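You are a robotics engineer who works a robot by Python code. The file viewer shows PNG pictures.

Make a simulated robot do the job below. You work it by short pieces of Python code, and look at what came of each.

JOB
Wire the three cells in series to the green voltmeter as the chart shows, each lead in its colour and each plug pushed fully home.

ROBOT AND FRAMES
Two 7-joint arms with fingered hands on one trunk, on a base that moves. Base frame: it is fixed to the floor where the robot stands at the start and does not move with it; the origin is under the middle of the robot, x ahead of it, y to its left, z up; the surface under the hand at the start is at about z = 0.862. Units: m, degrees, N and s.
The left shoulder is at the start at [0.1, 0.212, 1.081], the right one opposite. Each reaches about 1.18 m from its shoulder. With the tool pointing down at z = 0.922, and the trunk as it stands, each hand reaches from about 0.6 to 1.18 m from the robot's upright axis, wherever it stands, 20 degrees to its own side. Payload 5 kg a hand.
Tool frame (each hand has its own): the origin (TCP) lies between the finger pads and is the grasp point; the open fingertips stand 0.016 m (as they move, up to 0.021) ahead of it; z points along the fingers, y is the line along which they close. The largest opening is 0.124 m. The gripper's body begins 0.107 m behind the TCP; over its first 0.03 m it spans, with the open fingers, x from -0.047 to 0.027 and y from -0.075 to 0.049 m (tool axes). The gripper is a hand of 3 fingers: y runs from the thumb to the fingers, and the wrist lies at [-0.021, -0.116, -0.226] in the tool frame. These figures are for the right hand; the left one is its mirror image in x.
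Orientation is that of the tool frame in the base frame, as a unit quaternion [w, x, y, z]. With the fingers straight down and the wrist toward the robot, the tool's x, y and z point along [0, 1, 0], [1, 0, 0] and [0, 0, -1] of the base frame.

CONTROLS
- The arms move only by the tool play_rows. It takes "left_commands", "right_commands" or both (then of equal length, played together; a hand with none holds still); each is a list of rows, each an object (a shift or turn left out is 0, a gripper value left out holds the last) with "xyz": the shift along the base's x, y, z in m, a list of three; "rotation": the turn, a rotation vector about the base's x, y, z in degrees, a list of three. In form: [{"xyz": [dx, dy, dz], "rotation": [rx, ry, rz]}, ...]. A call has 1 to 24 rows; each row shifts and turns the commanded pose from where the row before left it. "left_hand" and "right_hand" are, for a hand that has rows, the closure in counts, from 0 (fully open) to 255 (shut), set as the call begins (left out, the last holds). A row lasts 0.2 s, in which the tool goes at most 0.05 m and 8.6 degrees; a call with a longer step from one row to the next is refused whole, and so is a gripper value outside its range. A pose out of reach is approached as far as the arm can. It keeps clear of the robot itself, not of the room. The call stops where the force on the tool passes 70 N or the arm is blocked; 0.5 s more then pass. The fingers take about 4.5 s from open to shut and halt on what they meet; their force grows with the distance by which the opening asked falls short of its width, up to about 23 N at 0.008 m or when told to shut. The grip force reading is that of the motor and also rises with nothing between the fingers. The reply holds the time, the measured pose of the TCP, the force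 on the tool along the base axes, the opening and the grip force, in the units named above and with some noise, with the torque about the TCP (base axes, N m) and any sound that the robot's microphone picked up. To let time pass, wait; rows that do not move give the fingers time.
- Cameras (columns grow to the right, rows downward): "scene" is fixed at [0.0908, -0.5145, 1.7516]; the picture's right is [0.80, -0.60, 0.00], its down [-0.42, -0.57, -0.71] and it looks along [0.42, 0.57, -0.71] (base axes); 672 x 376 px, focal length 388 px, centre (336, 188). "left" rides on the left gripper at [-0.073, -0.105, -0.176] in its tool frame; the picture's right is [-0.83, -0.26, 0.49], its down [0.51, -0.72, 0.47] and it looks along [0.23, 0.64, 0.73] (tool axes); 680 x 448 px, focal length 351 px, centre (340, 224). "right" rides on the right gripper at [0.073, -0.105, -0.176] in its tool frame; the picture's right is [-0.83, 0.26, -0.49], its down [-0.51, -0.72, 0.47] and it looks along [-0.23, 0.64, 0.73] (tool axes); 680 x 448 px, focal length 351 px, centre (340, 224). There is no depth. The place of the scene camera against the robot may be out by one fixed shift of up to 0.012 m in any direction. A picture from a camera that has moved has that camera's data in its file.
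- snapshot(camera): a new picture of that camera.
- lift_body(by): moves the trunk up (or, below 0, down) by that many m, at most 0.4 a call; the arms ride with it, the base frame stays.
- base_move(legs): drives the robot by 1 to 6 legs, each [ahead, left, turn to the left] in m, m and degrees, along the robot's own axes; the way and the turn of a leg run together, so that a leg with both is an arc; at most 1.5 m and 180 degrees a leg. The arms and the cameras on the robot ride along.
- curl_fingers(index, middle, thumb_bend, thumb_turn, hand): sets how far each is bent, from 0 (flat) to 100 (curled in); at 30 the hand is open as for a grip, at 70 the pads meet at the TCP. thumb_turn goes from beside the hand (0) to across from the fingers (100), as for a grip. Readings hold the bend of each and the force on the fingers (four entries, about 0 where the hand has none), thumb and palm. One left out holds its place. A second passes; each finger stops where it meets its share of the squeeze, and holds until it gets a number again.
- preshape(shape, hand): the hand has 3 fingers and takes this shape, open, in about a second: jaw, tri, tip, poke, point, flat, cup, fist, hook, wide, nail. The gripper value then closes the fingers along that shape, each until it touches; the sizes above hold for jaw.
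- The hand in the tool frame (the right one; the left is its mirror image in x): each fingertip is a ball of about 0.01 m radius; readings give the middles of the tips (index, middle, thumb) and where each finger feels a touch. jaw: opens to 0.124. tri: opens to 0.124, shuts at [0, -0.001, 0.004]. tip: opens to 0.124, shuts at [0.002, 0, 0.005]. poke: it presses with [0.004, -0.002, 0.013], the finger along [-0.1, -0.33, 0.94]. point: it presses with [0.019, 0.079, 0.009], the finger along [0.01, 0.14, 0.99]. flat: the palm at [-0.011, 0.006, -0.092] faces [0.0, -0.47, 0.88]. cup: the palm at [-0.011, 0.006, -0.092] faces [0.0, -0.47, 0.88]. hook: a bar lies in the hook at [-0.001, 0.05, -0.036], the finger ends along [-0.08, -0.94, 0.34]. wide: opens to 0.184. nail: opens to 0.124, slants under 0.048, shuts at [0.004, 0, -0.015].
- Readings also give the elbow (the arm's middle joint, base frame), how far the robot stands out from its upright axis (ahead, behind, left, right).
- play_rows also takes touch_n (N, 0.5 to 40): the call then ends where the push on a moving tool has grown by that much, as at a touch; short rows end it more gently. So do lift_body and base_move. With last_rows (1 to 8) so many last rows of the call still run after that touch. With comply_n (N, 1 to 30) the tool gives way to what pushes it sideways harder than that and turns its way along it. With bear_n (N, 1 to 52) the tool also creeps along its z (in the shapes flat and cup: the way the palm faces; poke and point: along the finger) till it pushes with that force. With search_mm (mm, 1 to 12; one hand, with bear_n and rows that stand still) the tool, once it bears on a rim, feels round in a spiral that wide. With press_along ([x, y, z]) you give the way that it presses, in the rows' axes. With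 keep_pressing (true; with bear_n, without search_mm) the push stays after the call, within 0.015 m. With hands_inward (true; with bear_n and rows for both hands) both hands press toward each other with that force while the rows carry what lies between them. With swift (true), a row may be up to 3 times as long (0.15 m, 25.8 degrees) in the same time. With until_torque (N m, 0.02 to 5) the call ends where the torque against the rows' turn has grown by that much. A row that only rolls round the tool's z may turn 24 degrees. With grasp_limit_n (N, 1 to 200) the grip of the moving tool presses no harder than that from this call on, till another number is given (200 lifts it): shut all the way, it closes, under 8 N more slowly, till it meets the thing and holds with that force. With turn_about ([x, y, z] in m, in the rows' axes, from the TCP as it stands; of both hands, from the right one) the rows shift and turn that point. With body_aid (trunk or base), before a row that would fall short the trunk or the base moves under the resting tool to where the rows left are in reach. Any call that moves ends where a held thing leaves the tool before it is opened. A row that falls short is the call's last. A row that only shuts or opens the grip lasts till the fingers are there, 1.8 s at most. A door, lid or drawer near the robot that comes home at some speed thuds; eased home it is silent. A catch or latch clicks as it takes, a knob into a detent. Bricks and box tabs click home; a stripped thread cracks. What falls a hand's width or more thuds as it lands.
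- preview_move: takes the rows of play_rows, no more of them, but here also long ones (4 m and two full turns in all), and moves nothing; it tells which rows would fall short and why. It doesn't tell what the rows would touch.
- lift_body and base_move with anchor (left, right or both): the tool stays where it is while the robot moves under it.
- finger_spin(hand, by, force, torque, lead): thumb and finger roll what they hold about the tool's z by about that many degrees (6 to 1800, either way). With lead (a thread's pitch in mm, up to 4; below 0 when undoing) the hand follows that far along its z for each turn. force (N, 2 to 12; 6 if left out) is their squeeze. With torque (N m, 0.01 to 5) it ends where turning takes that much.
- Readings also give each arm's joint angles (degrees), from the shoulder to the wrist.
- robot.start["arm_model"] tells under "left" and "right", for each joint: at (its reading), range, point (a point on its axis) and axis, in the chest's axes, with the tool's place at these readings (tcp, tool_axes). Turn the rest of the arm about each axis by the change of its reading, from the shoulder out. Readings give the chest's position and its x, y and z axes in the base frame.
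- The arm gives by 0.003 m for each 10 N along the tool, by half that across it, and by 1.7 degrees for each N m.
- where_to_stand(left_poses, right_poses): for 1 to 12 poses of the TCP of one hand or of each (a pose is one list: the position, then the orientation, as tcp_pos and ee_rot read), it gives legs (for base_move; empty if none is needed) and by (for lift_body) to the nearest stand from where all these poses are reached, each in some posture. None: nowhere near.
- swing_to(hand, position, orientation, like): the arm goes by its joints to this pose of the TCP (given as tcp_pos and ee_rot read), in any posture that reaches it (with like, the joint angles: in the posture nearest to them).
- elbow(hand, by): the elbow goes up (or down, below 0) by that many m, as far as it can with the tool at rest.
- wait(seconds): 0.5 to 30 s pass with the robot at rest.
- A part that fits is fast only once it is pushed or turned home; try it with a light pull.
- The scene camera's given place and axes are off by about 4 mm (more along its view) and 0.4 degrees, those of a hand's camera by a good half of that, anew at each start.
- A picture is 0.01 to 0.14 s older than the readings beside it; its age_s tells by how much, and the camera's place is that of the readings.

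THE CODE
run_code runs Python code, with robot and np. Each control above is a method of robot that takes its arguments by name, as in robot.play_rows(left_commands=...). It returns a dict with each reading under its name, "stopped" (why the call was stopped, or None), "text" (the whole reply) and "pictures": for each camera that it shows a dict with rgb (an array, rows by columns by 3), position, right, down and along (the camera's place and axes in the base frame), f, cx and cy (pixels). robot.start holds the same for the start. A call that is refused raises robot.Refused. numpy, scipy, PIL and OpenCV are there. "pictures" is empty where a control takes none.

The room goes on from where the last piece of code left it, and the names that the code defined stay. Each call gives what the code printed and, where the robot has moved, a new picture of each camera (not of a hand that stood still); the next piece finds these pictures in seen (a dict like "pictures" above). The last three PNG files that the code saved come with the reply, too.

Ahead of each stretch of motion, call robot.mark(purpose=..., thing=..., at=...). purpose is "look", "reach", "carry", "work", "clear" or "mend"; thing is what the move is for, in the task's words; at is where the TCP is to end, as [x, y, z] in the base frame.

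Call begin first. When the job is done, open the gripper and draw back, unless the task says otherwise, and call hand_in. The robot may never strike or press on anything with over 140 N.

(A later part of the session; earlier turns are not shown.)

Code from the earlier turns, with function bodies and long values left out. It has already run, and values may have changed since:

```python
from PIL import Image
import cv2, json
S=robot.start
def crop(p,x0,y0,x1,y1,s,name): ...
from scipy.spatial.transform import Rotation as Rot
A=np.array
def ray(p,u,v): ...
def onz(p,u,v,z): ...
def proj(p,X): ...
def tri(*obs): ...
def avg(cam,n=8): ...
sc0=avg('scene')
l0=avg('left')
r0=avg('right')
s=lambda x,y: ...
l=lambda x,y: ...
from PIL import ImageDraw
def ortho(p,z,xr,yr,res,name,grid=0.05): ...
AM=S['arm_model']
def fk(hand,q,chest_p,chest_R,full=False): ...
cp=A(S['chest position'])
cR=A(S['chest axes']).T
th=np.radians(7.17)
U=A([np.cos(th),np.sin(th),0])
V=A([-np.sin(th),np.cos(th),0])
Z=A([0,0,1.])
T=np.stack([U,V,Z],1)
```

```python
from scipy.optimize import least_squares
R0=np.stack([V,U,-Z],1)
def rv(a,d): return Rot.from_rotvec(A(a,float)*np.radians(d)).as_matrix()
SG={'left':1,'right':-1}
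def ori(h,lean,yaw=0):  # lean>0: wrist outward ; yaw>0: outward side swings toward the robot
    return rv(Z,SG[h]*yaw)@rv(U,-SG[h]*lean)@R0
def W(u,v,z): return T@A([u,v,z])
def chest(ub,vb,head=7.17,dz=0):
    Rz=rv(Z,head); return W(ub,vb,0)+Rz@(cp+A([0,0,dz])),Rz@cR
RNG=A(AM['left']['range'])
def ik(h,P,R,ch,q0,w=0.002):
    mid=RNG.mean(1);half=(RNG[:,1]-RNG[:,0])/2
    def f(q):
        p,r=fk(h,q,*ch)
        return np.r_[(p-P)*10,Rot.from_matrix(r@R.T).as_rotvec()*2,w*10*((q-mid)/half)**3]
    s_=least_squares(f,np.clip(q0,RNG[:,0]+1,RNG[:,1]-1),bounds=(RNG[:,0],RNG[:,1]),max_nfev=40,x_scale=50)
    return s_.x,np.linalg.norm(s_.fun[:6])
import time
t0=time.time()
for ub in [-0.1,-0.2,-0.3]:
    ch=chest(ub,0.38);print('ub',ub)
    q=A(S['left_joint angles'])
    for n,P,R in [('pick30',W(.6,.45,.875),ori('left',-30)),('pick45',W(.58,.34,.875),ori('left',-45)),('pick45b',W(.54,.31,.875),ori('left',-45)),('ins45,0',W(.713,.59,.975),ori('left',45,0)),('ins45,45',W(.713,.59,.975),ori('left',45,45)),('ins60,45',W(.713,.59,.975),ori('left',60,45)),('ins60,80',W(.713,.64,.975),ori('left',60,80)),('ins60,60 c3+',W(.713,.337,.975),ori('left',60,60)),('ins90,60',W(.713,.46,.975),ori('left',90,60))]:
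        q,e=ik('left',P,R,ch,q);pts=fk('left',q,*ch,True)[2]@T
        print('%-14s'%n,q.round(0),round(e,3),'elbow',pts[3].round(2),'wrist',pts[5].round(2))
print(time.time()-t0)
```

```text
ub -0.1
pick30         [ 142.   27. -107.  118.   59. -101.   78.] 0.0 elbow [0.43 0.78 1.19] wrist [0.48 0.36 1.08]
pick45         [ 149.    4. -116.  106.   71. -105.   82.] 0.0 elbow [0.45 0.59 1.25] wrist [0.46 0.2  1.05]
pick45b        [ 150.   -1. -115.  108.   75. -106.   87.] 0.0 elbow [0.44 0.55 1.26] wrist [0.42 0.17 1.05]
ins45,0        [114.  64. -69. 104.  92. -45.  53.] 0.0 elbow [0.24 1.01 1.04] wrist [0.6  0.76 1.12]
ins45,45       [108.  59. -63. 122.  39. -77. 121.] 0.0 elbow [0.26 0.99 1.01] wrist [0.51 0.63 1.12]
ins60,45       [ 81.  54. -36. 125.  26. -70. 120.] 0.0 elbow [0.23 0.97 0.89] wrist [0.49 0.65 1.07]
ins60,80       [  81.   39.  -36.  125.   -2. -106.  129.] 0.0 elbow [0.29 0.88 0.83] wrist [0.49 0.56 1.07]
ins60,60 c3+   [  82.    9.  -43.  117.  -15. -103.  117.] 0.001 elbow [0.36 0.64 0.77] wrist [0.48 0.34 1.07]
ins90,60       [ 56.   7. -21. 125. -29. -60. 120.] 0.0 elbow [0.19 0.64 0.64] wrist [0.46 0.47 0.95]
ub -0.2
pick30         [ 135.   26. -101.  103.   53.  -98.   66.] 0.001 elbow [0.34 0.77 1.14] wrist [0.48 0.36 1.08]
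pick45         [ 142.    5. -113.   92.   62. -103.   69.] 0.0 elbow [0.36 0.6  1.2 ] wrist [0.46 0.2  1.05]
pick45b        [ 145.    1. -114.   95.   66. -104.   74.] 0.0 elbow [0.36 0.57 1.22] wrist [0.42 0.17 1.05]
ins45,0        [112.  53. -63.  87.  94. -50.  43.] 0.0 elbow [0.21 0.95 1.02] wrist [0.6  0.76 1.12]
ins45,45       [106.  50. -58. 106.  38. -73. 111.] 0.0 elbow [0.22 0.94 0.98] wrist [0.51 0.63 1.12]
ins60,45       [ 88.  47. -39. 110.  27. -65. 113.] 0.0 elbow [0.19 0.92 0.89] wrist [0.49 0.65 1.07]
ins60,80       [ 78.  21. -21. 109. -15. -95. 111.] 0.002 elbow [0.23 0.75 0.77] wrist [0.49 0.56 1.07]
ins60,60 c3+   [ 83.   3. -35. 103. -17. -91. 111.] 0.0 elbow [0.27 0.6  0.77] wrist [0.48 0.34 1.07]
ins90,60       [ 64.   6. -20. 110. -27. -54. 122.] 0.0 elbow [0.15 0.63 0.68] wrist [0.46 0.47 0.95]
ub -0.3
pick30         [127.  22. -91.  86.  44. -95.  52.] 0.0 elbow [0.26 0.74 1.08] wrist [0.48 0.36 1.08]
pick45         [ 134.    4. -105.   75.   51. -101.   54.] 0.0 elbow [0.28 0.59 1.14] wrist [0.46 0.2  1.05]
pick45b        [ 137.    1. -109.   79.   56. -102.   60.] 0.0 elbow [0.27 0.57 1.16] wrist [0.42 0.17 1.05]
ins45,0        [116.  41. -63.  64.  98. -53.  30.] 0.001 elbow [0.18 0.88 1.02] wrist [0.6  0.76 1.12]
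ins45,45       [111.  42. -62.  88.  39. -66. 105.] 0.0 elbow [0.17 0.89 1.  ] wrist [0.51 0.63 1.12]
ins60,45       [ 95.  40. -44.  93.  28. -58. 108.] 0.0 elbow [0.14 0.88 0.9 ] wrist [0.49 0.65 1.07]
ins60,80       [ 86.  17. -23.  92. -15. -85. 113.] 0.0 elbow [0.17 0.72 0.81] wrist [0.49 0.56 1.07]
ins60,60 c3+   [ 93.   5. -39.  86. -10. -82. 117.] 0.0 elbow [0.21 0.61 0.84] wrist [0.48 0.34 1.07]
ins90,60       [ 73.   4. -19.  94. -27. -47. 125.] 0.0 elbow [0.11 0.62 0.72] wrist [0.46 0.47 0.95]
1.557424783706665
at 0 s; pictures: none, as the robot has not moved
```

```python
poses={'left':[('pickA',W(.605,.455,.875),ori('left',-35)),('pickB',W(.58,.34,.875),ori('left',-35)),('c1+',W(.713,.59,.975),ori('left',55,30)),('c1-',W(.713,.644,.975),ori('left',55,30)),('c2+',W(.713,.463,.975),ori('left',55,92)),('c3+',W(.713,.337,.975),ori('left',55,92))],
'right':[('pickA',W(.605,.25,.875),ori('right',-35)),('pickB',W(.56,.07,.875),ori('right',-35)),('c2-',W(.713,.517,.975),ori('right',55,30)),('c3-',W(.713,.391,.975),ori('right',55,30)),('m+',W(.698,.249,.91),ori('right',55,60)),('m-',W(.698,.179,.91),ori('right',55,60))]}
for ub,vb in [(-0.3,0.3),(-0.35,0.3),(-0.3,0.22)]:
  ch=chest(ub,vb);print('ub,vb',ub,vb)
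  for h in poses:
    q=A(S[h+'_joint angles'])
    for n,P,R in poses[h]:
        q,e=ik(h,P,R,ch,q);pts=fk(h,q,*ch,True)[2]@T
        print('%-6s%-6s'%(h,n),q.round(0),round(e,3),'elbow',pts[3].round(2),'wrist',pts[5].round(2))
for i in range(4):
    r=robot.snapshot(camera='left');print(list(r.keys())[:6],r.get('left_tcp_pos'),r['pictures']['left']['position'],r['pictures']['left']['along'])
print(r['text'])
def ony(p,u,v,y):
    o,d=ray(p,u,v); return o+d*(y-o[1])/d[1]
for n,x,y in [('mcp',745,150),('pip',822,325),('dip',850,440),('tip',878,470),('thumb base',470,100),('t mcp',425,350),('t ip',405,510),('t tip',382,595)]:
    print(n,ony(sc0,215+x/12,y/12,0.572)-A(S['left_tcp_pos']))
```

```text
ub,vb -0.3 0.3
left  pickA  [ 116.   27.  -75.   88.   30. -101.   38.] 0.002 elbow [0.23 0.7  1.01] wrist [0.49 0.34 1.07]
left  pickB  [ 133.   17. -100.   86.   50.  -96.   56.] 0.0 elbow [0.26 0.62 1.13] wrist [0.46 0.23 1.07]
left  c1+    [107.  51. -59.  82.  63. -42.  81.] 0.0 elbow [0.11 0.86 0.99] wrist [0.51 0.7  1.09]
left  c1-    [ 98.  49. -42.  79.  65. -48.  68.] 0.0 elbow [0.11 0.86 0.95] wrist [0.51 0.76 1.09]
left  c2+    [  99.   14.  -43.   82.  -13. -104.  130.] 0.001 elbow [0.23 0.61 0.89] wrist [0.52 0.34 1.09]
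left  c3+    [  98.   -2.  -38.   74.  -28. -104.  128.] 0.001 elbow [0.23 0.48 0.87] wrist [0.52 0.21 1.09]
right pickA  [131.  17. -98.  82.  47. -95.  53.] 0.0 elbow [ 0.27 -0.02  1.11] wrist [0.49 0.36 1.07]
right pickB  [127.  39. -92.  99.  42. -94.  47.] 0.0 elbow [ 0.19 -0.18  1.09] wrist [0.44 0.18 1.07]
right c2-    [108.   6. -59.  73.  22. -61. 110.] 0.0 elbow [0.26 0.07 0.95] wrist [0.51 0.4  1.09]
right c3-    [102.  16. -49.  83.  25. -63. 101.] 0.0 elbow [ 0.23 -0.01  0.91] wrist [0.51 0.28 1.09]
right m+     [ 87.  14. -38.  92.  -5. -81. 114.] 0.001 elbow [ 0.18 -0.01  0.81] wrist [0.47 0.25 1.02]
right m-     [ 82.  14. -26.  94.  -6. -79. 103.] 0.0 elbow [ 0.16 -0.01  0.77] wrist [0.47 0.18 1.02]
ub,vb -0.35 0.3
left  pickA  [109.  21. -63.  78.  19. -99.  27.] 0.0 elbow [0.19 0.65 0.96] wrist [0.49 0.34 1.07]
left  pickB  [129.  15. -95.  76.  45. -94.  49.] 0.0 elbow [0.22 0.6  1.1 ] wrist [0.46 0.23 1.07]
left  c1+    [107.  44. -53.  72.  65. -43.  71.] 0.0 elbow [0.1  0.82 0.98] wrist [0.51 0.7  1.09]
left  c1-    [101.  42. -40.  68.  65. -48.  60.] 0.0 elbow [0.1  0.81 0.95] wrist [0.51 0.76 1.09]
left  c2+    [ 99.   7. -35.  71. -21. -96. 126.] 0.0 elbow [0.19 0.55 0.89] wrist [0.52 0.34 1.09]
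left  c3+    [103.  -3. -40.  62. -23. -98. 132.] 0.0 elbow [0.2  0.47 0.92] wrist [0.52 0.21 1.09]
right pickA  [127.  14. -92.  72.  42. -93.  45.] 0.0 elbow [0.22 0.01 1.09] wrist [0.49 0.36 1.07]
right pickB  [125.  35. -89.  90.  40. -92.  42.] 0.0 elbow [ 0.16 -0.16  1.07] wrist [0.44 0.18 1.07]
right c2-    [112.   3. -60.  62.  26. -55. 107.] 0.0 elbow [0.22 0.09 0.98] wrist [0.51 0.4  1.09]
right c3-    [106.  13. -51.  72.  28. -57.  98.] 0.0 elbow [0.2  0.01 0.93] wrist [0.51 0.28 1.09]
right m+     [ 91.  12. -38.  82.  -4. -76. 113.] 0.0 elbow [0.15 0.01 0.83] wrist [0.47 0.25 1.02]
right m-     [ 87.  13. -29.  85.  -4. -74. 105.] 0.0 elbow [ 0.13 -0.01  0.81] wrist [0.47 0.18 1.02]
ub,vb -0.3 0.22
left  pickA  [ 106.   32.  -61.   91.   22. -101.   27.] 0.0 elbow [0.2  0.66 0.95] wrist [0.49 0.34 1.07]
left  pickB  [130.  26. -96.  91.  45. -96.  52.] 0.001 elbow [0.24 0.61 1.11] wrist [0.46 0.23 1.07]
left  c1+    [106.  54. -57.  77.  74. -41.  68.] 0.0 elbow [0.09 0.8  0.99] wrist [0.51 0.7  1.09]
left  c1-    [ 99.  52. -42.  72.  75. -46.  57.] 0.0 elbow [0.09 0.79 0.96] wrist [0.51 0.76 1.09]
left  c2+    [ 100.   24.  -47.   85.   -5. -101.  133.] 0.001 elbow [0.21 0.6  0.9 ] wrist [0.52 0.34 1.09]
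left  c3+    [  98.    8.  -41.   80.  -19. -104.  129.] 0.0 elbow [0.23 0.48 0.88] wrist [0.52 0.21 1.09]
right pickA  [131.   8. -99.  75.  49. -96.  54.] 0.0 elbow [ 0.28 -0.02  1.12] wrist [0.49 0.36 1.07]
right pickB  [131.  30. -97.  96.  46. -96.  53.] 0.0 elbow [ 0.23 -0.2   1.11] wrist [0.44 0.18 1.07]
right c2-    [112.  -2. -64.  64.  21. -59. 115.] 0.0 elbow [0.27 0.05 0.98] wrist [0.51 0.4  1.09]
right c3-    [105.   9. -55.  77.  22. -62. 106.] 0.0 elbow [ 0.25 -0.04  0.93] wrist [0.51 0.28 1.09]
right m+     [ 91.   9. -44.  87.  -7. -84. 119.] 0.001 elbow [ 0.2  -0.04  0.82] wrist [0.47 0.25 1.02]
right m-     [ 85.   9. -33.  91.  -9. -81. 109.] 0.0 elbow [ 0.17 -0.05  0.79] wrist [0.47 0.18 1.02]
['stopped', 'text', 'taken', 'pictures'] None [0.5299 0.5104 1.3755] [ 0.6418  0.2331 -0.7306]
['stopped', 'text', 'taken', 'pictures'] None [0.5299 0.5104 1.3755] [ 0.6418  0.2331 -0.7306]
['stopped', 'text', 'taken', 'pictures'] None [0.5299 0.5104 1.3755] [ 0.6418  0.2331 -0.7306]
['stopped', 'text', 'taken', 'pictures'] None [0.5299 0.5104 1.3755] [ 0.6418  0.2331 -0.7306]
taken
mcp [ 0.0391 -0.0094  0.0891]
pip [ 0.0565 -0.0094  0.04  ]
dip [ 0.0617 -0.0094  0.0077]
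tip [ 0.0695 -0.0094 -0.0027]
thumb base [-0.0348 -0.0094  0.1177]
t mcp [-0.0569 -0.0094  0.0619]
t ip [-0.0692 -0.0094  0.024 ]
t tip [-0.0793 -0.0094  0.0042]
at 0 s; pictures: none, as the robot has not moved
```

```python
last={}
def show(r,hands=('left','right'),more=False):
    last.update({k:v for k,v in r.items() if k not in('pictures',)})
    print('t',r.get('time'),'stopped:',r.get('stopped'))
    for h in hands:
        if h+'_tcp_pos' not in r: continue
        print(' ',h,'uvz',A(r[h+'_tcp_pos'])@T,'F',A(r[h+'_contact_force']),'w',r[h+'_grip_width'],'gf',r[h+'_finger_force'],'ff',r[h+'_finger forces'],'q',np.round(r[h+'_joint angles']))
        if more: print('    bend',r[h+'_bend'],'tips',r[h+'_fingertips'])
    ex=[k for k in r if k not in S]
    for k in ex: print('  *',k,r[k])
LOG={'left':[l0],'right':[r0]}
robot.mark(purpose='reach',thing='yellow lead',at=W(0.315,0.88,1.2).tolist())
r=robot.base_move(legs=[[-0.338,0.279,7.17]]);show(r);print(r['text'])
for h in ['left','right']:
    r=robot.preshape(shape='tip',hand=h);show(r,[h],True)
```

```text
t 7.2 stopped: stopped in leg 1: the robot was blocked (the scanner: something stands in the base's way); the commanded pose is now the measured one
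  left uvz [0.3912 0.809  1.199 ] F [ 0.  -0.6  0.3] w 0.1234 gf 0.1 ff [0.0, 0.0, 0.0, 0.1, 0.1, 0.1] q [ 106.   67.  -11.   96.   72. -114.   11.]
  right uvz [0.4299 0.2149 1.2224] F [-0.4 -0.4  0.5] w 0.1238 gf 0.0 ff [0.1, 0.0, 0.0, 0.1, 0.1, 0.0] q [ 138.   26.  -57.  103.   71. -115.   67.]
  * stops so far 1
  * stopped in leg 1 the robot was blocked (the scanner: something stands in the base's way); the commanded pose is now the measured one
time: 7.2
left_tcp_pos: [0.2872, 0.8515, 1.199]
left_ee_rot: [0.0, 0.673, 0.74, -0.001]
left_contact_force: [0.0, -0.6, 0.3]
left_moment: [-0.03, 0.01, 0.01]
left_grip_width: 0.1234
left_finger_force: 0.1
left_shape: jaw
left_bend: [30.0, 30.0, 30.0, 97.0]
left_finger forces: [0.0, 0.0, 0.0, 0.1, 0.1, 0.1]
left_fingertips: [[-0.0089, 0.0704, 0.0038], [0.0162, 0.0709, 0.0046], [0.0, -0.0721, 0.0019]]
left_joint angles: [105.8, 66.8, -11.4, 96.2, 71.5, -113.9, 11.2]
left_elbow: [-0.0547, 0.8862, 1.0454]
right_tcp_pos: [0.3997, 0.2669, 1.2224]
right_ee_rot: [0.0, 0.673, 0.74, 0.0]
right_contact_force: [-0.4, -0.4, 0.5]
right_moment: [0.01, -0.02, 0.0]
right_grip_width: 0.1238
right_finger_force: 0.0
right_shape: jaw
right_bend: [30.0, 30.0, 30.0, 97.0]
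right_finger forces: [0.1, 0.0, 0.0, 0.1, 0.1, 0.0]
right_fingertips: [[0.0096, 0.0714, 0.0046], [-0.0163, 0.072, 0.0052], [-0.0004, -0.0722, 0.0017]]
right_joint angles: [138.4, 25.6, -56.6, 103.3, 71.2, -115.2, 66.9]
right_elbow: [0.2764, -0.1271, 1.1911]
trunk travel left (down, up): [-0.269, 0.294]
robot x, y, heading: [-0.2898, 0.2153, 5.4]
stands out: [0.788, 0.298, 0.732, 0.48]
chest position: [-0.2052, 0.2201, 1.0925]
chest axes: [[0.8009, 0.0756, -0.5939], [-0.094, 0.9956, 0.0], [0.5913, 0.0558, 0.8045]]
stops so far: 1
stopped in leg 1: the robot was blocked (the scanner: something stands in the base's way); the commanded pose is now the measured one
t 8.2 stopped: None
  left uvz [0.3912 0.809  1.199 ] F [-0.3 -0.8  0.5] w 0.1161 gf 0.0 ff [0.1, 0.1, 0.1, 0.1, 0.1, 0.0] q [ 106.   67.  -11.   96.   72. -114.   11.]
    bend [31.0, 92.0, 30.0, 97.0] tips [[-0.001, 0.0704, 0.0034], [0.013, -0.0038, -0.0546], [0.0, -0.0721, 0.0019]]
  * stops so far 1
t 9.2 stopped: None
  right uvz [0.4299 0.2149 1.2224] F [-0.1 -0.2  0.4] w 0.1167 gf 0.1 ff [0.1, 0.1, 0.0, 0.0, 0.0, 0.2] q [ 138.   26.  -57.  103.   71. -115.   67.]
    bend [31.0, 90.0, 30.0, 97.0] tips [[0.0004, 0.0708, 0.0028], [-0.0135, -0.0031, -0.0505], [-0.0004, -0.0722, 0.0017]]
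  * stops so far 1
at 9 s; pictures: scene, right, left
```

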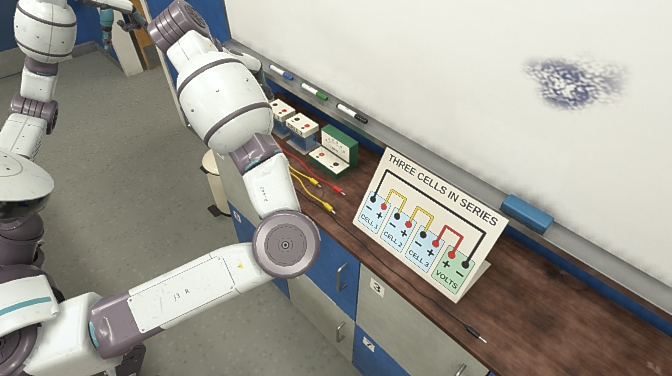

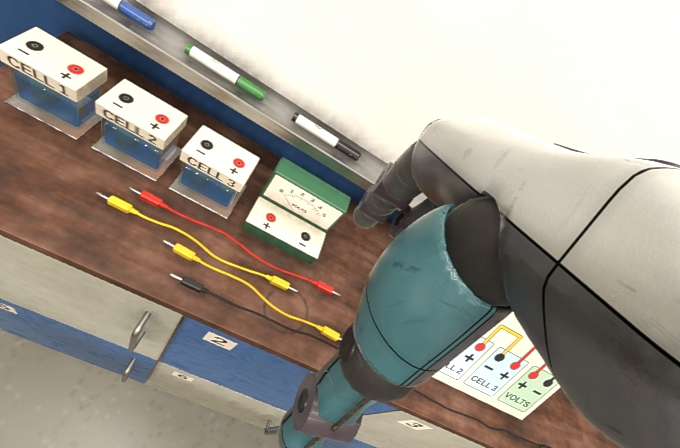

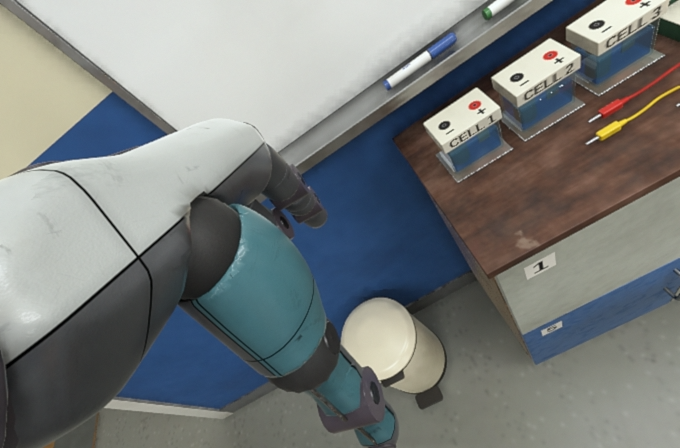

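```python
sc1=avg('scene',4);l1=avg('left',6);r1=avg('right',6)
LOG['left'].append(l1);LOG['right'].append(r1)
SOCK={'c1-':A([0.6272,0.7279,0.955]),'c1+':A([0.6334,0.6741,0.955]),'c2-':A([0.644,0.6023,0.955]),'c2+':A([0.6505,0.5481,0.955]),'c3-':A([0.6595,0.4772,0.955]),'c3+':A([0.6655,0.4236,0.955]),'m+':A([0.6618,0.3345,0.889]),'m-':A([0.6702,0.2645,0.889])}
def patch(p,C,half=0.018,res=0.00025,e1=None,e2=None):
    e1=U if e1 is None else e1; e2=V if e2 is None else e2
    g=np.arange(half,-half-1e-9,-res);X,Y=np.meshgrid(g,g,indexing='ij')
    P=C+X[...,None]*e1+Y[...,None]*e2
    uv=proj(p,P.reshape(-1,3)).reshape(X.shape+(2,)).astype(np.float32)
    im=cv2.remap(p['rgb'],uv[...,0]-0.5,uv[...,1]-0.5,cv2.INTER_CUBIC)
    return im,P,uv
def samp(p,P):
    uv=proj(p,P.reshape(-1,3)).reshape(P.shape[:-1]+(2,)).astype(np.float32)
    return cv2.remap(p['rgb'].astype(np.float32),uv[...,0]-0.5,uv[...,1]-0.5,cv2.INTER_CUBIC)
def disc(p,C):
    uv=proj(p,C)
    if (C-A(p['position']))@A(p['along'])<0.03 or not(8<uv[0]<2*p['cx']-8 and 8<uv[1]<2*p['cy']-8): return None
    im,P,_=patch(p,C,0.02,0.0005);g=im[...,1].astype(np.float32)
    k=np.arange(-25,26)*0.0005;tm=(np.hypot(*np.meshgrid(k,k))>0.0095).astype(np.float32)
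    m=cv2.matchTemplate(g,cv2.GaussianBlur(tm,(0,0),1.5),cv2.TM_CCOEFF_NORMED);i,j=np.unravel_index(m.argmax(),m.shape)
    if m.max()<0.8: return None
    c=P[i+25,j+25]
    for it in range(2):
        an=np.linspace(0,2*np.pi,48,endpoint=False);rr=np.linspace(0.006,0.0128,35)
        D=np.cos(an)[:,None]*U+np.sin(an)[:,None]*V
        g=samp(p,c+D[:,None,:]*rr[None,:,None])[...,1]
        lo=np.median(g[:,:5]);hi=np.median(g[:,-5:]);e=[]
        for row in g:
            k_=np.argmax(row>(lo+hi)/2);k_=max(k_,1);e.append(np.interp((lo+hi)/2,row[k_-1:k_+1],rr[k_-1:k_+1]))
        e=A(e);M=np.c_[np.ones(48),np.cos(an),np.sin(an)]
        x=least_squares(lambda x:(M@x-e)*1e3,[0.0095,0,0],loss='soft_l1',f_scale=0.2).x;c=c+x[1]*U+x[2]*V
    return proj(p,c),x[0],m.max()
for h in LOG:
    for i,p in enumerate(LOG[h]):
        p['obs']={}
        for n,C in SOCK.items():
            d=disc(p,C)
            if d is not None: p['obs'][n]=d[0];print(h,i,n,d[0].round(1),round(d[1],4),round(d[2],2),onz(p,*d[0],C[2])@T)
crop(r1,0,10,360,350,3.5,'a.png');crop(sc1,340,140,520,350,6,'b.png');crop(l1,400,0,680,200,4.5,'c.png')
```

```text
left 0 c2- [429.  364.7] 0.0093 0.98 [0.715  0.5164 0.955 ]
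left 0 c2+ [469.2 339. ] 0.0093 0.98 [0.7149 0.462  0.955 ]
left 0 c3- [524.6 303.6] 0.0093 0.98 [0.7147 0.3906 0.955 ]
left 0 c3+ [568.8 275.4] 0.0093 0.98 [0.7145 0.3365 0.955 ]
left 0 m+ [648.9 262.5] 0.0093 0.99 [0.6991 0.2489 0.889 ]
left 1 c1- [444.3 125.4] 0.0089 0.98 [0.7107 0.638  0.955 ]
left 1 c1+ [474.7 105.3] 0.009 0.98 [0.7104 0.5842 0.955 ]
left 1 c2- [516.8  77.6] 0.0089 0.98 [0.7099 0.5133 0.955 ]
left 1 c2+ [550.3  55.4] 0.009 0.98 [0.7096 0.4595 0.955 ]
left 1 c3- [596.7  24.8] 0.009 0.98 [0.709  0.3889 0.955 ]
right 1 c1- [35.  45.9] 0.0089 0.96 [0.7139 0.6386 0.955 ]
right 1 c1+ [75.8 69.3] 0.0089 0.97 [0.7142 0.5843 0.955 ]
right 1 c2- [126.3  98.3] 0.0088 0.97 [0.7145 0.5128 0.955 ]
right 1 c2+ [162.3 119.1] 0.0088 0.97 [0.7147 0.4584 0.955 ]
right 1 c3- [207.1 144.8] 0.0088 0.96 [0.715  0.3867 0.955 ]
right 1 c3+ [239.1 163.2] 0.0088 0.97 [0.7153 0.3322 0.955 ]
right 1 m+ [271.  217.6] 0.0088 0.97 [0.7003 0.2431 0.889 ]
right 1 m- [305.7 236.5] 0.0086 0.96 [0.7006 0.1723 0.889 ]
at 14 s; pictures: a.png, b.png, c.png
```

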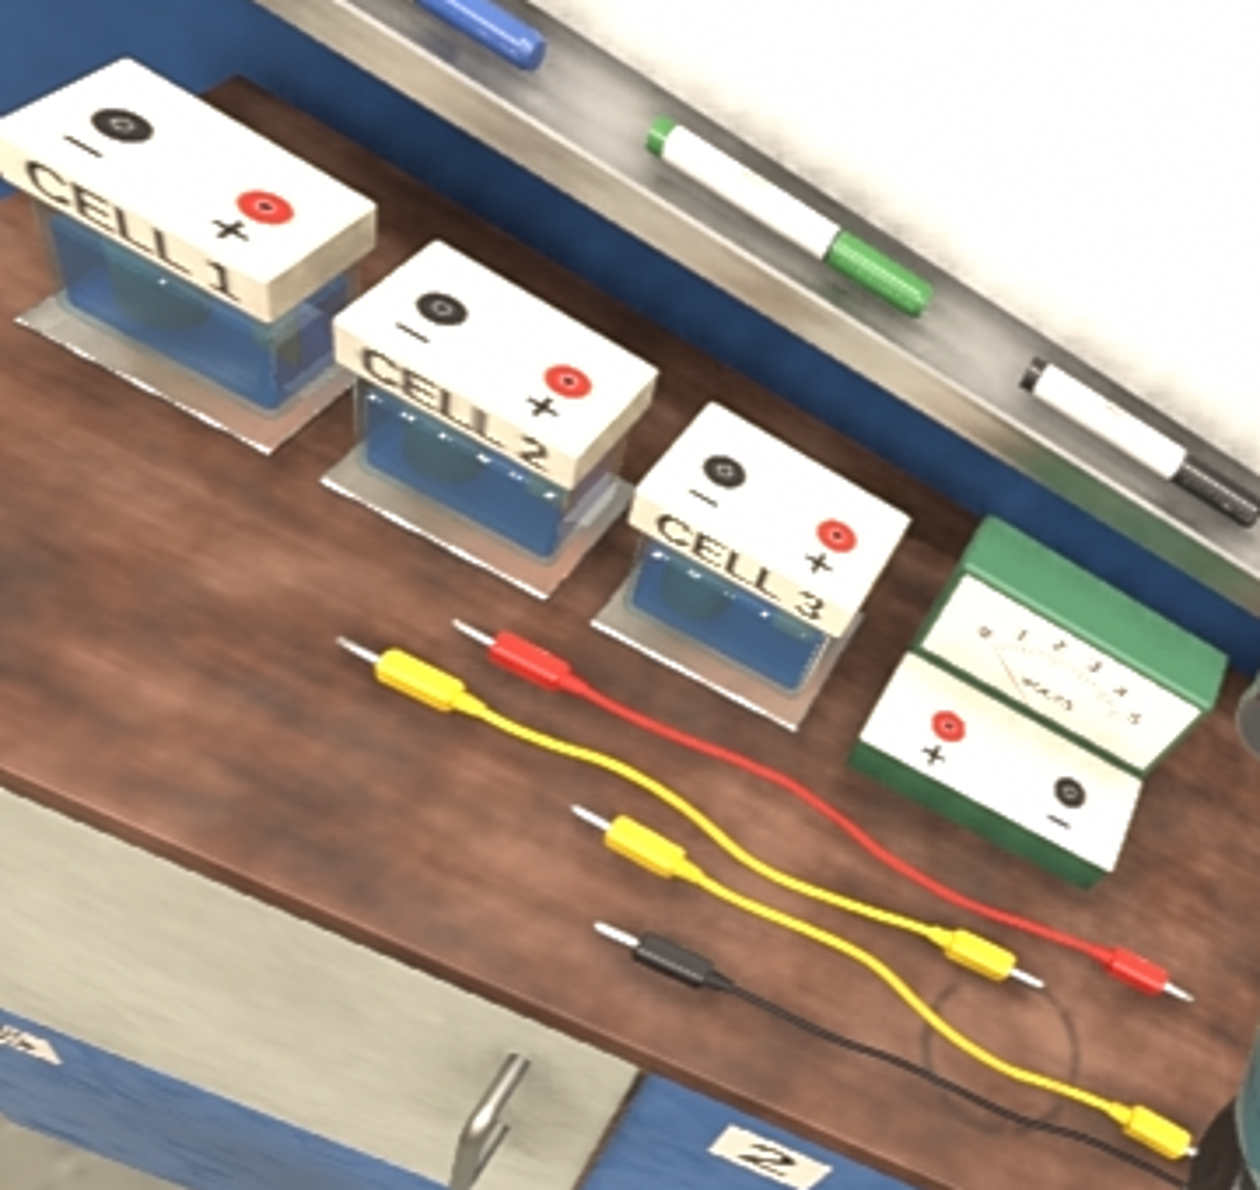

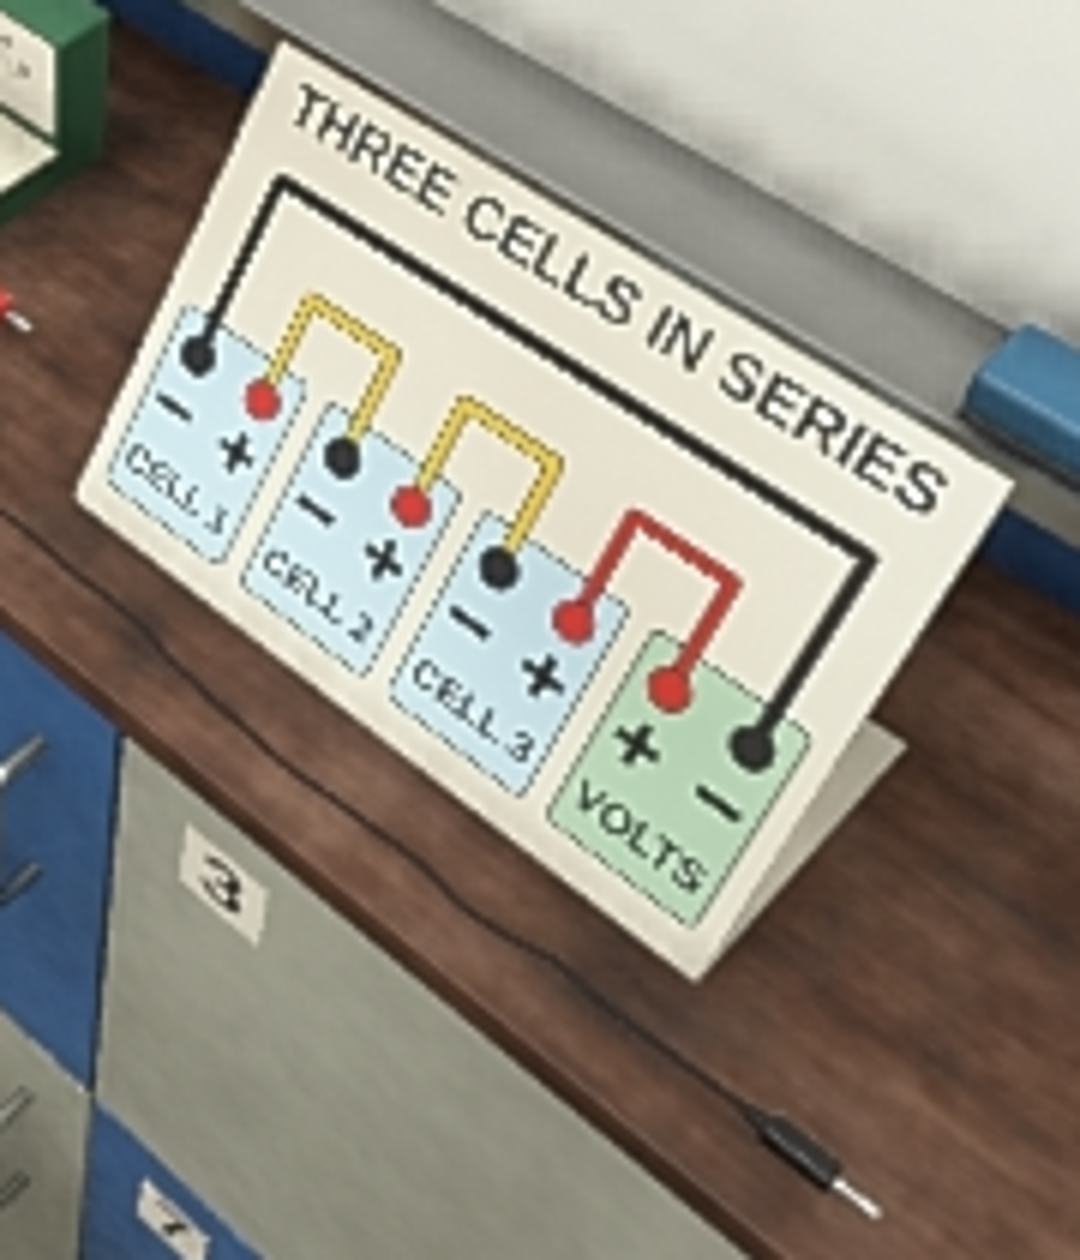

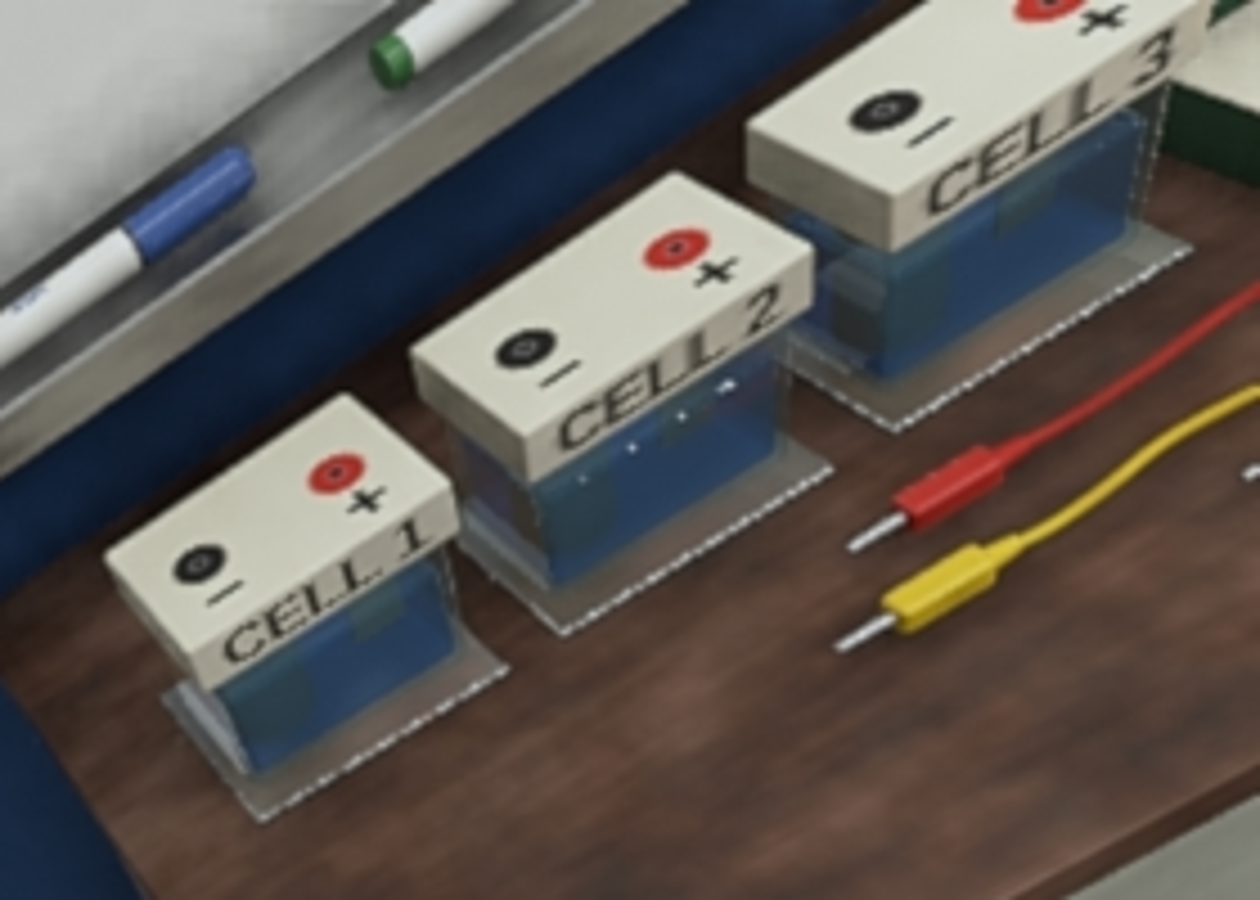

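```python
CAL={'left':np.zeros(6),'right':np.zeros(6)}
def cal(p,h,c=None):
    c=CAL[h] if c is None else c
    Rc=np.stack([p['right'],p['down'],p['along']],1); q=dict(p)
    q['position']=A(p['position'])+Rc@c[:3]; R2=Rc@Rot.from_rotvec(c[3:]).as_matrix()
    q['right'],q['down'],q['along']=R2.T; return q
NM=list(SOCK)
EXTRA=[]
def bundle(verbose=True):
    # sockets on a line: cells share z, meter shares z
    def unpack(x):
        c={'left':x[:6]*1e-3,'right':x[6:12]*1e-3}
        P={n:W(x[12+2*i]*1e-3,x[13+2*i]*1e-3,x[28 if n[0]=='c' else 29]*1e-3) for i,n in enumerate(NM)}
        return c,P
    def f(x):
        c,P=unpack(x);res=[]
        for h in LOG:
            for p in LOG[h]:
                if not p['obs']: continue
                q=cal(p,h,c[h]);ns=list(p['obs'])
                res+=list(((proj(q,A([P[n] for n in ns]))-A([p['obs'][n] for n in ns]))/p.get('sig',0.25)).ravel())
        for h in c: res+=list(c[h][:3]/0.002)+list(c[h][3:]/np.radians(0.25))
        for e in EXTRA: res+=list(e(c,P))
        return A(res)
    x0=np.r_[CAL['left']*1e3,CAL['right']*1e3,np.ravel([(SOCK[n]@T)[:2] for n in NM])*1e3,SOCK['c1-'][2]*1e3,SOCK['m+'][2]*1e3]
    s_=least_squares(f,x0,loss='soft_l1',f_scale=2);c,P=unpack(s_.x);CAL.update(c);SOCK.update(P)
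    sd=np.sqrt(np.diag(np.linalg.inv(s_.jac.T@s_.jac)))
    if verbose:
        print('rms',np.sqrt(np.mean(s_.fun**2)).round(2),'n',len(s_.fun));print('cal',s_.x[:12].round(1),'sd',sd[:12].round(1))
        print({n:(P[n]@T).round(4).tolist() for n in NM},sd[12:].round(1))
bundle()
ortho(cal(r1,'right'),0.868,(0.47,0.67),(0.1,0.6),0.00033,'a.png')
R1=cal(r1,'right');L1=cal(l1,'left');L0=cal(l0,'left')
rr=lambda x,y:(R1,x/3.5,10+y/3.5); ll=lambda x,y:(L1,400+x/4.5,y/4.5); l_=lambda x,y:(L0,480+x/6,300+y/6)
for n,o in [('red tip',[rr(455,624),ll(850,548),l_(292,683)]),('red base',[rr(495,646),ll(907,517),l_(380,635)]),('A tip',[rr(339,641),ll(837,648)]),('B tip',[rr(574,809),l_(952,747)])]:
    X,e=tri(*o);print(n,X@T,e)
```

```text
rms 0.49 n 48
cal [  0.9  -0.4  -1.1  -2.1  -1.6 -12.5  -0.7  -1.    0.9   2.3  -0.7  -2.8] sd [1.8 1.8 1.7 2.8 2.9 1.3 1.7 1.8 1.7 3.4 2.9 2.2]
{'c1-': [0.7123, 0.6387, 0.9566], 'c1+': [0.7129, 0.5848, 0.9566], 'c2-': [0.7135, 0.5136, 0.9566], 'c2+': [0.7141, 0.4595, 0.9566], 'c3-': [0.7148, 0.3882, 0.9566], 'c3+': [0.7152, 0.334, 0.9566], 'm+': [0.7014, 0.2451, 0.8895], 'm-': [0.7021, 0.1743, 0.8895]} [2.1 1.9 2.1 1.9 1.9 1.8 1.9 1.8 1.9 1.8 1.8 1.8 2.  1.9 2.2 2.2 2.1 2.6]
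red tip [0.637  0.4554 0.8668] [array([-0.1, -0.3]), array([0. , 0.2]), array([ 0.4, -0.2])]
red base [0.6363 0.4366 0.8669] [array([ 0.1, -0.2]), array([-0.3,  0.1]), array([0.5, 0.2])]
A tip [0.6046 0.4839 0.8669] [array([ 0.2, -0.3]), array([0.3, 0.2])]
B tip [0.5844 0.3701 0.8638] [array([-0.1,  0. ]), array([ 0.1, -0.2])]
at 14 s; pictures: a.png
```

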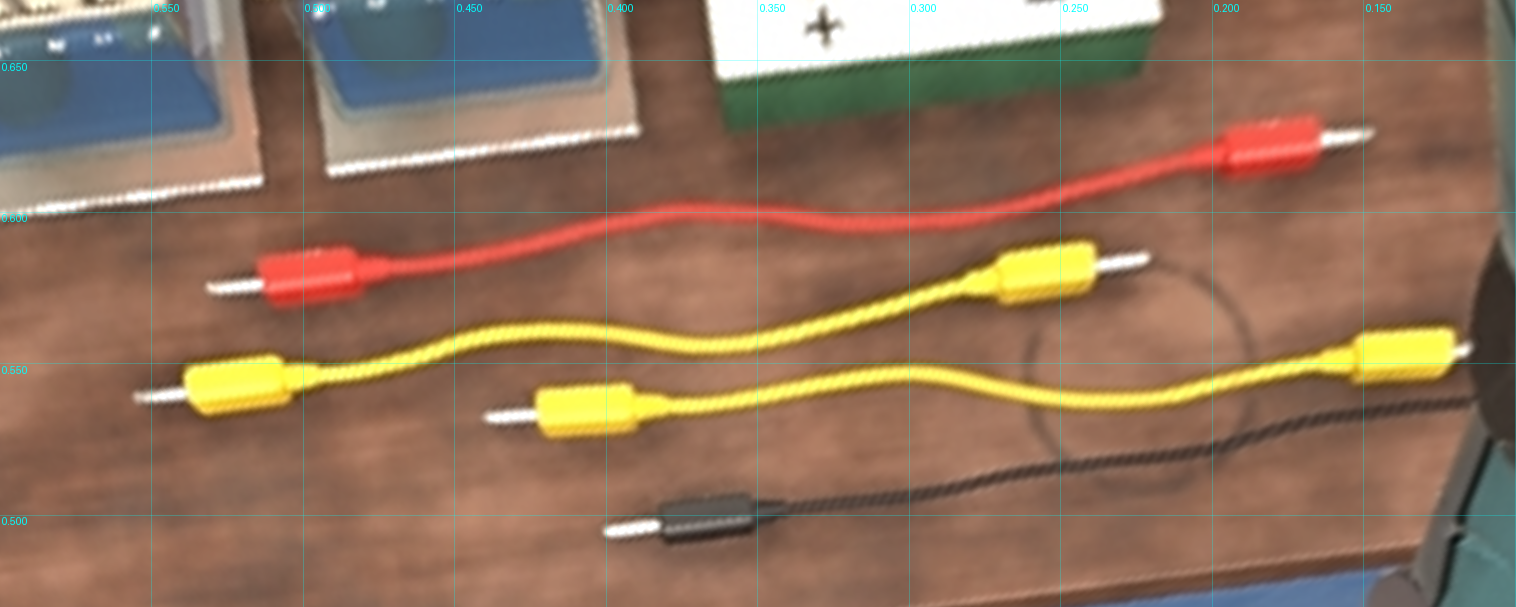

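```python
from scipy.interpolate import CubicSpline, PchipInterpolator
from scipy.spatial.transform import RotationSpline, Slerp
def qR(q): return Rot.from_quat([q[1],q[2],q[3],q[0]]).as_matrix()
def Rq(R): q=Rot.from_matrix(R).as_quat(); return [q[3],q[0],q[1],q[2]]
def meas(h): return A(last[h+'_tcp_pos']),qR(last[h+'_ee_rot'])
CMD={h:meas(h) for h in SG}
def curve(h,wps,knots=None):
    Ps=[CMD[h][0]]+[w[0] for w in wps];Rs=Rot.from_matrix([CMD[h][1]]+[w[1] for w in wps])
    if knots is None:
        d=[max(np.linalg.norm(Ps[i+1]-Ps[i])/0.04,np.degrees((Rs[i+1]*Rs[i].inv()).magnitude())/7,1e-3)**0.75 for i in range(len(wps))]
        k=np.r_[0,np.cumsum(d)];k/=k[-1]
    else: k=np.r_[0,knots]
    return PchipInterpolator(k,A(Ps)),(Slerp(k,Rs))
def plan(tg,n=None,vmax=0.04,wmax=7.5,knots=None):
    cs={h:curve(h,w,None if knots is None else knots.get(h)) for h,w in tg.items()}
    for N in range(n or 2,200):
        t=np.linspace(0,1,N+1);vv=np.minimum(1,np.minimum((t[1:]+t[:-1])/2,1-(t[1:]+t[:-1])/2)/0.25);s_=np.r_[0,np.cumsum(vv)];s_=np.clip(s_/s_[-1],0,1)
        out={};ok=True
        for h,(fp,fr) in cs.items():
            P=fp(s_);R=fr(s_);dp=np.diff(P,axis=0);dr=np.degrees((R[1:]*R[:-1].inv()).as_rotvec())
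            ok&=np.linalg.norm(dp,axis=1).max()<=vmax and np.linalg.norm(dr,axis=1).max()<=wmax
            out[h]=dict(P=P,R=R.as_matrix(),rows=[{'xyz':a.tolist(),'rotation':b.tolist()} for a,b in zip(dp,dr)])
        if ok: return out
def preview(pl):
    N=len(next(iter(pl.values()))['rows']);kw={}
    for h,d in pl.items():
        idx=np.unique(np.linspace(0,N,min(N,24)+1).round().astype(int));P=d['P'][idx];R=Rot.from_matrix(d['R'][idx])
        kw[h+'_commands']=[{'xyz':a.tolist(),'rotation':b.tolist()} for a,b in zip(np.diff(P,axis=0),np.degrees((R[1:]*R[:-1].inv()).as_rotvec()))]
    r=robot.preview_move(**kw);print(N,'rows;',r['text']);return r
def run(pl,more=False,**kw):
    N=len(next(iter(pl.values()))['rows']);parts=int(np.ceil(N/24));ed=np.linspace(0,N,parts+1).round().astype(int)
    for a,b in zip(ed[:-1],ed[1:]):
        r=robot.play_rows(**{h+'_commands':d['rows'][a:b] for h,d in pl.items()},**kw)
        last.update({k:v for k,v in r.items() if k!='pictures'})
        for h,d in pl.items(): CMD[h]=meas(h) if (r['stopped'] or 'bear_n' in kw or 'comply_n' in kw) else (d['P'][b],d['R'][b])
        if r['stopped']: break
    show(r,list(pl),more)
    for h,d in pl.items():
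        P,R=meas(h);print('  err',h,((P-d['P'][-1])@T*1e3).round(1),np.degrees(Rot.from_matrix(R@d['R'][-1].T).as_rotvec()@T).round(2))
    return r
def show(r,hands=('left','right'),more=False):
    last.update({k:v for k,v in r.items() if k not in('pictures',)})
    print('t',r.get('time'),'stopped:',r.get('stopped'))
    for h in hands:
        if h+'_tcp_pos' not in r: continue
        print(' ',h,'uvz',A(r[h+'_tcp_pos'])@T,'F',(A(r[h+'_contact_force'])@T).round(1),'w',r[h+'_grip_width'],'gf',r[h+'_finger_force'],'ff',r[h+'_finger forces'],'q',np.round(r[h+'_joint angles']))
        if more: print('    bend',r[h+'_bend'],'tips',r[h+'_fingertips'])
    for k in r:
        if k not in S and k!='stops so far': print('  *',k,r[k])
CAPS=[('idx',(0,.018,.005),(.004,.037,-.037),.011),('idx2',(.004,.037,-.037),(.014,.039,-.089),.012),('mid',(-.016,.039,-.089),(-.015,.03,-.035),.012),('mid2',(-.015,.03,-.035),(-.0135,-.003,-.05),.011),
('th',(0,-.018,.004),(0,-.042,-.06),.012),('th2',(0,-.042,-.06),(0,-.035,-.118),.021),('palm',(-.006,.025,-.105),(-.01,-.05,-.145),.032),('wrist',(-.015,-.065,-.155),(-.021,-.116,-.226),.05),('cam',(.073,-.105,-.176),(.076,-.115,-.187),.025)]
def spheres(h,P,R,pts=None):
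    m=A([-SG[h],1,1.]);C=[];r=[];nm=[]
    for n,a,b,rad in CAPS:
        for t in np.linspace(0,1,5): C.append(P+R@(m*(A(a)*(1-t)+A(b)*t)));r.append(rad);nm.append(n)
    if pts is not None:
        for t,rad in [(0,.06),(.12,.05),(.25,.07),(.38,.085),(.5,.075),(.7,.05),(.85,.05),(1,.075)]: C.append(pts[5]*(1-t)+pts[3]*t);r.append(rad);nm.append('fore%.1f'%t)
    return A(C),A(r),nm
BOX={'table':((.496,-1,0),(.85,.70,.861)),'cells':((.682,.311,.86),(.746,.662,.9566)),'deck':((.668,.14,.86),(.77,.283,.89)),'face':((.731,.14,.86),(.77,.283,.965)),'tray':((.79,-1,.985),(.86,1.2,1.02)),'wall':((.853,-1,0),(1,2,2))}
def chartd(C):
    a=A([.575,.861]);b=A([.715,1.075]);p=C[:,[0,2]];t=np.clip((p-a)@(b-a)/((b-a)@(b-a)),0,1);d=np.linalg.norm(p-a-t[:,None]*(b-a),axis=1)
    return np.hypot(d,np.maximum(0,C[:,1]+0.022))
def clear(pl,step=2,plugs=()):
    ch=(A(last['chest position']),A(last['chest axes']).T);q={h:A(last[h+'_joint angles']) for h in SG}
    N=len(next(iter(pl.values()))['P']);best={}
    for i in sorted(set(list(range(0,N,step))+[N-1])):
        sp={}
        for h in SG:
            P,R=(pl[h]['P'][i],pl[h]['R'][i]) if h in pl else CMD[h]
            if h in pl: q[h],e=ik(h,P,R,ch,q[h])
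            sp[h]=spheres(h,P,R,fk(h,q[h],*ch,True)[2]);C=sp[h][0]@T
            if h not in pl: continue
            ds={n:np.linalg.norm(np.maximum(0,np.maximum(A(a)-C,C-A(b))),axis=1) for n,(a,b) in BOX.items()};ds['chart']=chartd(C)
            for n in plugs:
                c=SOCK[n]@T;ds[n]=np.linalg.norm(np.maximum(0,np.maximum(c-C,C-c-A([0,0,.04]))),axis=1)-0.007
            for n,d in ds.items():
                d=d-sp[h][1];j=d.argmin()
                if d[j]<best.get((h,n),(0.04,))[0]: best[(h,n)]=(round(d[j],3),sp[h][2][j],i)
        D=np.linalg.norm(sp['left'][0][:,None]-sp['right'][0][None],axis=2)-sp['left'][1][:,None]-sp['right'][1][None]
        a,b=np.unravel_index(D.argmin(),D.shape)
        if D.min()<best.get('hh',(9,))[0]: best['hh']=(round(D.min(),3),sp['left'][2][a],sp['right'][2][b],i)
    for k,v in best.items(): print('  clr',k,*v)
    print('  q',{h:q[h].round(0).tolist() for h in pl})
print('chart',onz(sc1,340+75/6,140+497/6,.862)@T,tri((sc1,340+280/6,140+40/6),(cal(r0,'right'),481/2.5,200+262/2.5))[0]@T)
PIN=A([0,0,0.005])
def at(h,u,v,z,lean,yaw=0,off=None):
    R=ori(h,lean,yaw);return (W(u,v,z)-R@(PIN if off is None else off),R)
pl=plan({'left':[at('left',.55,.53,1.03,-25),at('left',.601,.449,.905,-35)],'right':[at('right',.585,.13,1.0,0)]})
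clear(pl);preview(pl)
```

```text
chart [ 0.5732 -0.0221  0.862 ] [ 0.6975 -0.0244  1.0839]
  clr hh 0.066 fore0.0 cam 20
  clr ('left', 'cells') 0.031 idx2 21
  clr ('left', 'table') 0.033 th 21
  q {'left': [132.0, 38.0, -94.0, 99.0, 45.0, -97.0, 48.0], 'right': [130.0, 37.0, -77.0, 98.0, 64.0, -85.0, 57.0]}
21 rows; every row is in reach
left fingertips at the last pose, as now bent (base frame): [[0.611, 0.528, 0.907], [0.54, 0.495, 0.963], [0.469, 0.51, 0.907]]
right fingertips at the last pose, as now bent (base frame): [[0.635, 0.211, 1.002], [0.562, 0.189, 1.061], [0.492, 0.193, 1.003]]
at 16 s; pictures: scene
```

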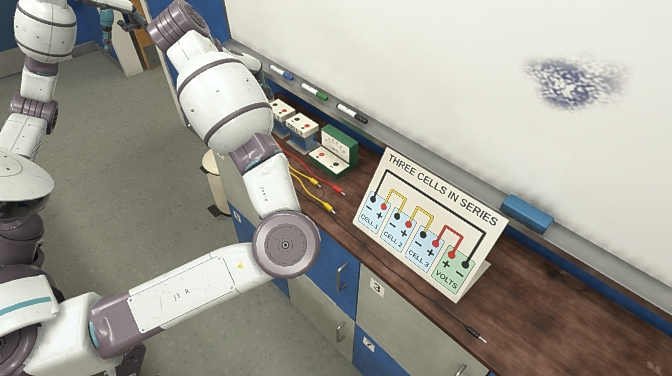

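```python
def chartd(C):
    a=A([.573,.861]);b=A([.698,1.084]);p=C[:,[0,2]];t=np.clip((p-a)@(b-a)/((b-a)@(b-a)),0,1);d=np.linalg.norm(p-a-t[:,None]*(b-a),axis=1)
    return np.hypot(d,np.maximum(0,C[:,1]+0.022))
def mark(purpose,thing,P): robot.mark(purpose=purpose,thing=thing,at=[float(x) for x in P])
def look(h,n=4,log=True):
    p=avg(h,n);p['tcp']={k:meas(k) for k in SG};p['tips']={k:A(last[k+'_fingertips']) for k in SG};p['obs']={};p['hand']=h
    q=cal(p,h)
    for nme,C in SOCK.items():
        if nme in FULL: continue
        d=disc(q,C)
        if d is not None and d[2]>0.93:
            p['obs'][nme]=d[0];print('   ',h,nme,d[0].round(1),round(d[1],4),round(d[2],2),'off mm',((onz(q,*d[0],C[2])-C)@T*1e3).round(1)[:2])
    if log: LOG[h].append(p)
    return p
FULL=[]
mark('reach','yellow lead',pl['left']['P'][-1])
r=run(pl,True,left_hand=200,right_hand=200)
l2=look('left');r2=look('right')
print(last['chest position'],last['chest axes'])
```

```text
t 20.7 stopped: None
  left uvz [0.6002 0.4443 0.9085] F [ 0.1  0.5 -0.2] w 0.0261 gf 0.0 ff [0.0, 0.0, 0.1, 0.0, 0.0, 0.0] q [ 113.   36.  -69.   99.   30. -106.   36.]
    bend [61.0, 93.0, 62.0, 100.0] tips [[-0.0019, 0.0227, 0.0057], [0.014, -0.0033, -0.0567], [-0.0003, -0.0245, 0.0044]]
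  right uvz [0.5843 0.131  1.0039] F [-0.5  0.3  0. ] w 0.0256 gf 0.1 ff [0.0, 0.1, 0.0, 0.0, 0.0, 0.0] q [130.  37. -77.  98.  64. -85.  57.]
    bend [61.0, 93.0, 62.0, 100.0] tips [[0.0013, 0.0226, 0.0047], [-0.0126, -0.0043, -0.0551], [-0.001, -0.0239, 0.0037]]
  * left joints allow a turn about the tool's z of [170.0, -110.0]
  * right joints allow a turn about the tool's z of [150.0, -160.0]
  err left [-0.8 -1.9 -0.6] [-0.08 -0.37 -0.06]
  err right [-0.7  1.  -1.1] [-0.07  0.25 -0.11]
    left c3- [263.2  99.4] 0.0093 0.97 off mm [4.5 3.1]
    right c3- [74.4 17.8] 0.0093 0.95 off mm [-1.1  1.6]
    right c3+ [143.3  61.3] 0.0093 0.97 off mm [-0.9  1.2]
    right m+ [216.8 179.5] 0.0095 0.98 off mm [-1.2  0.3]
    right m- [280.3 216.5] 0.0095 0.97 off mm [-1.2 -0.1]
[-0.2052, 0.2201, 1.092] [[0.8008, 0.0757, -0.5942], [-0.094, 0.9956, 0.0001], [0.5916, 0.0558, 0.8043]]
at 21 s; pictures: scene, right, left
```

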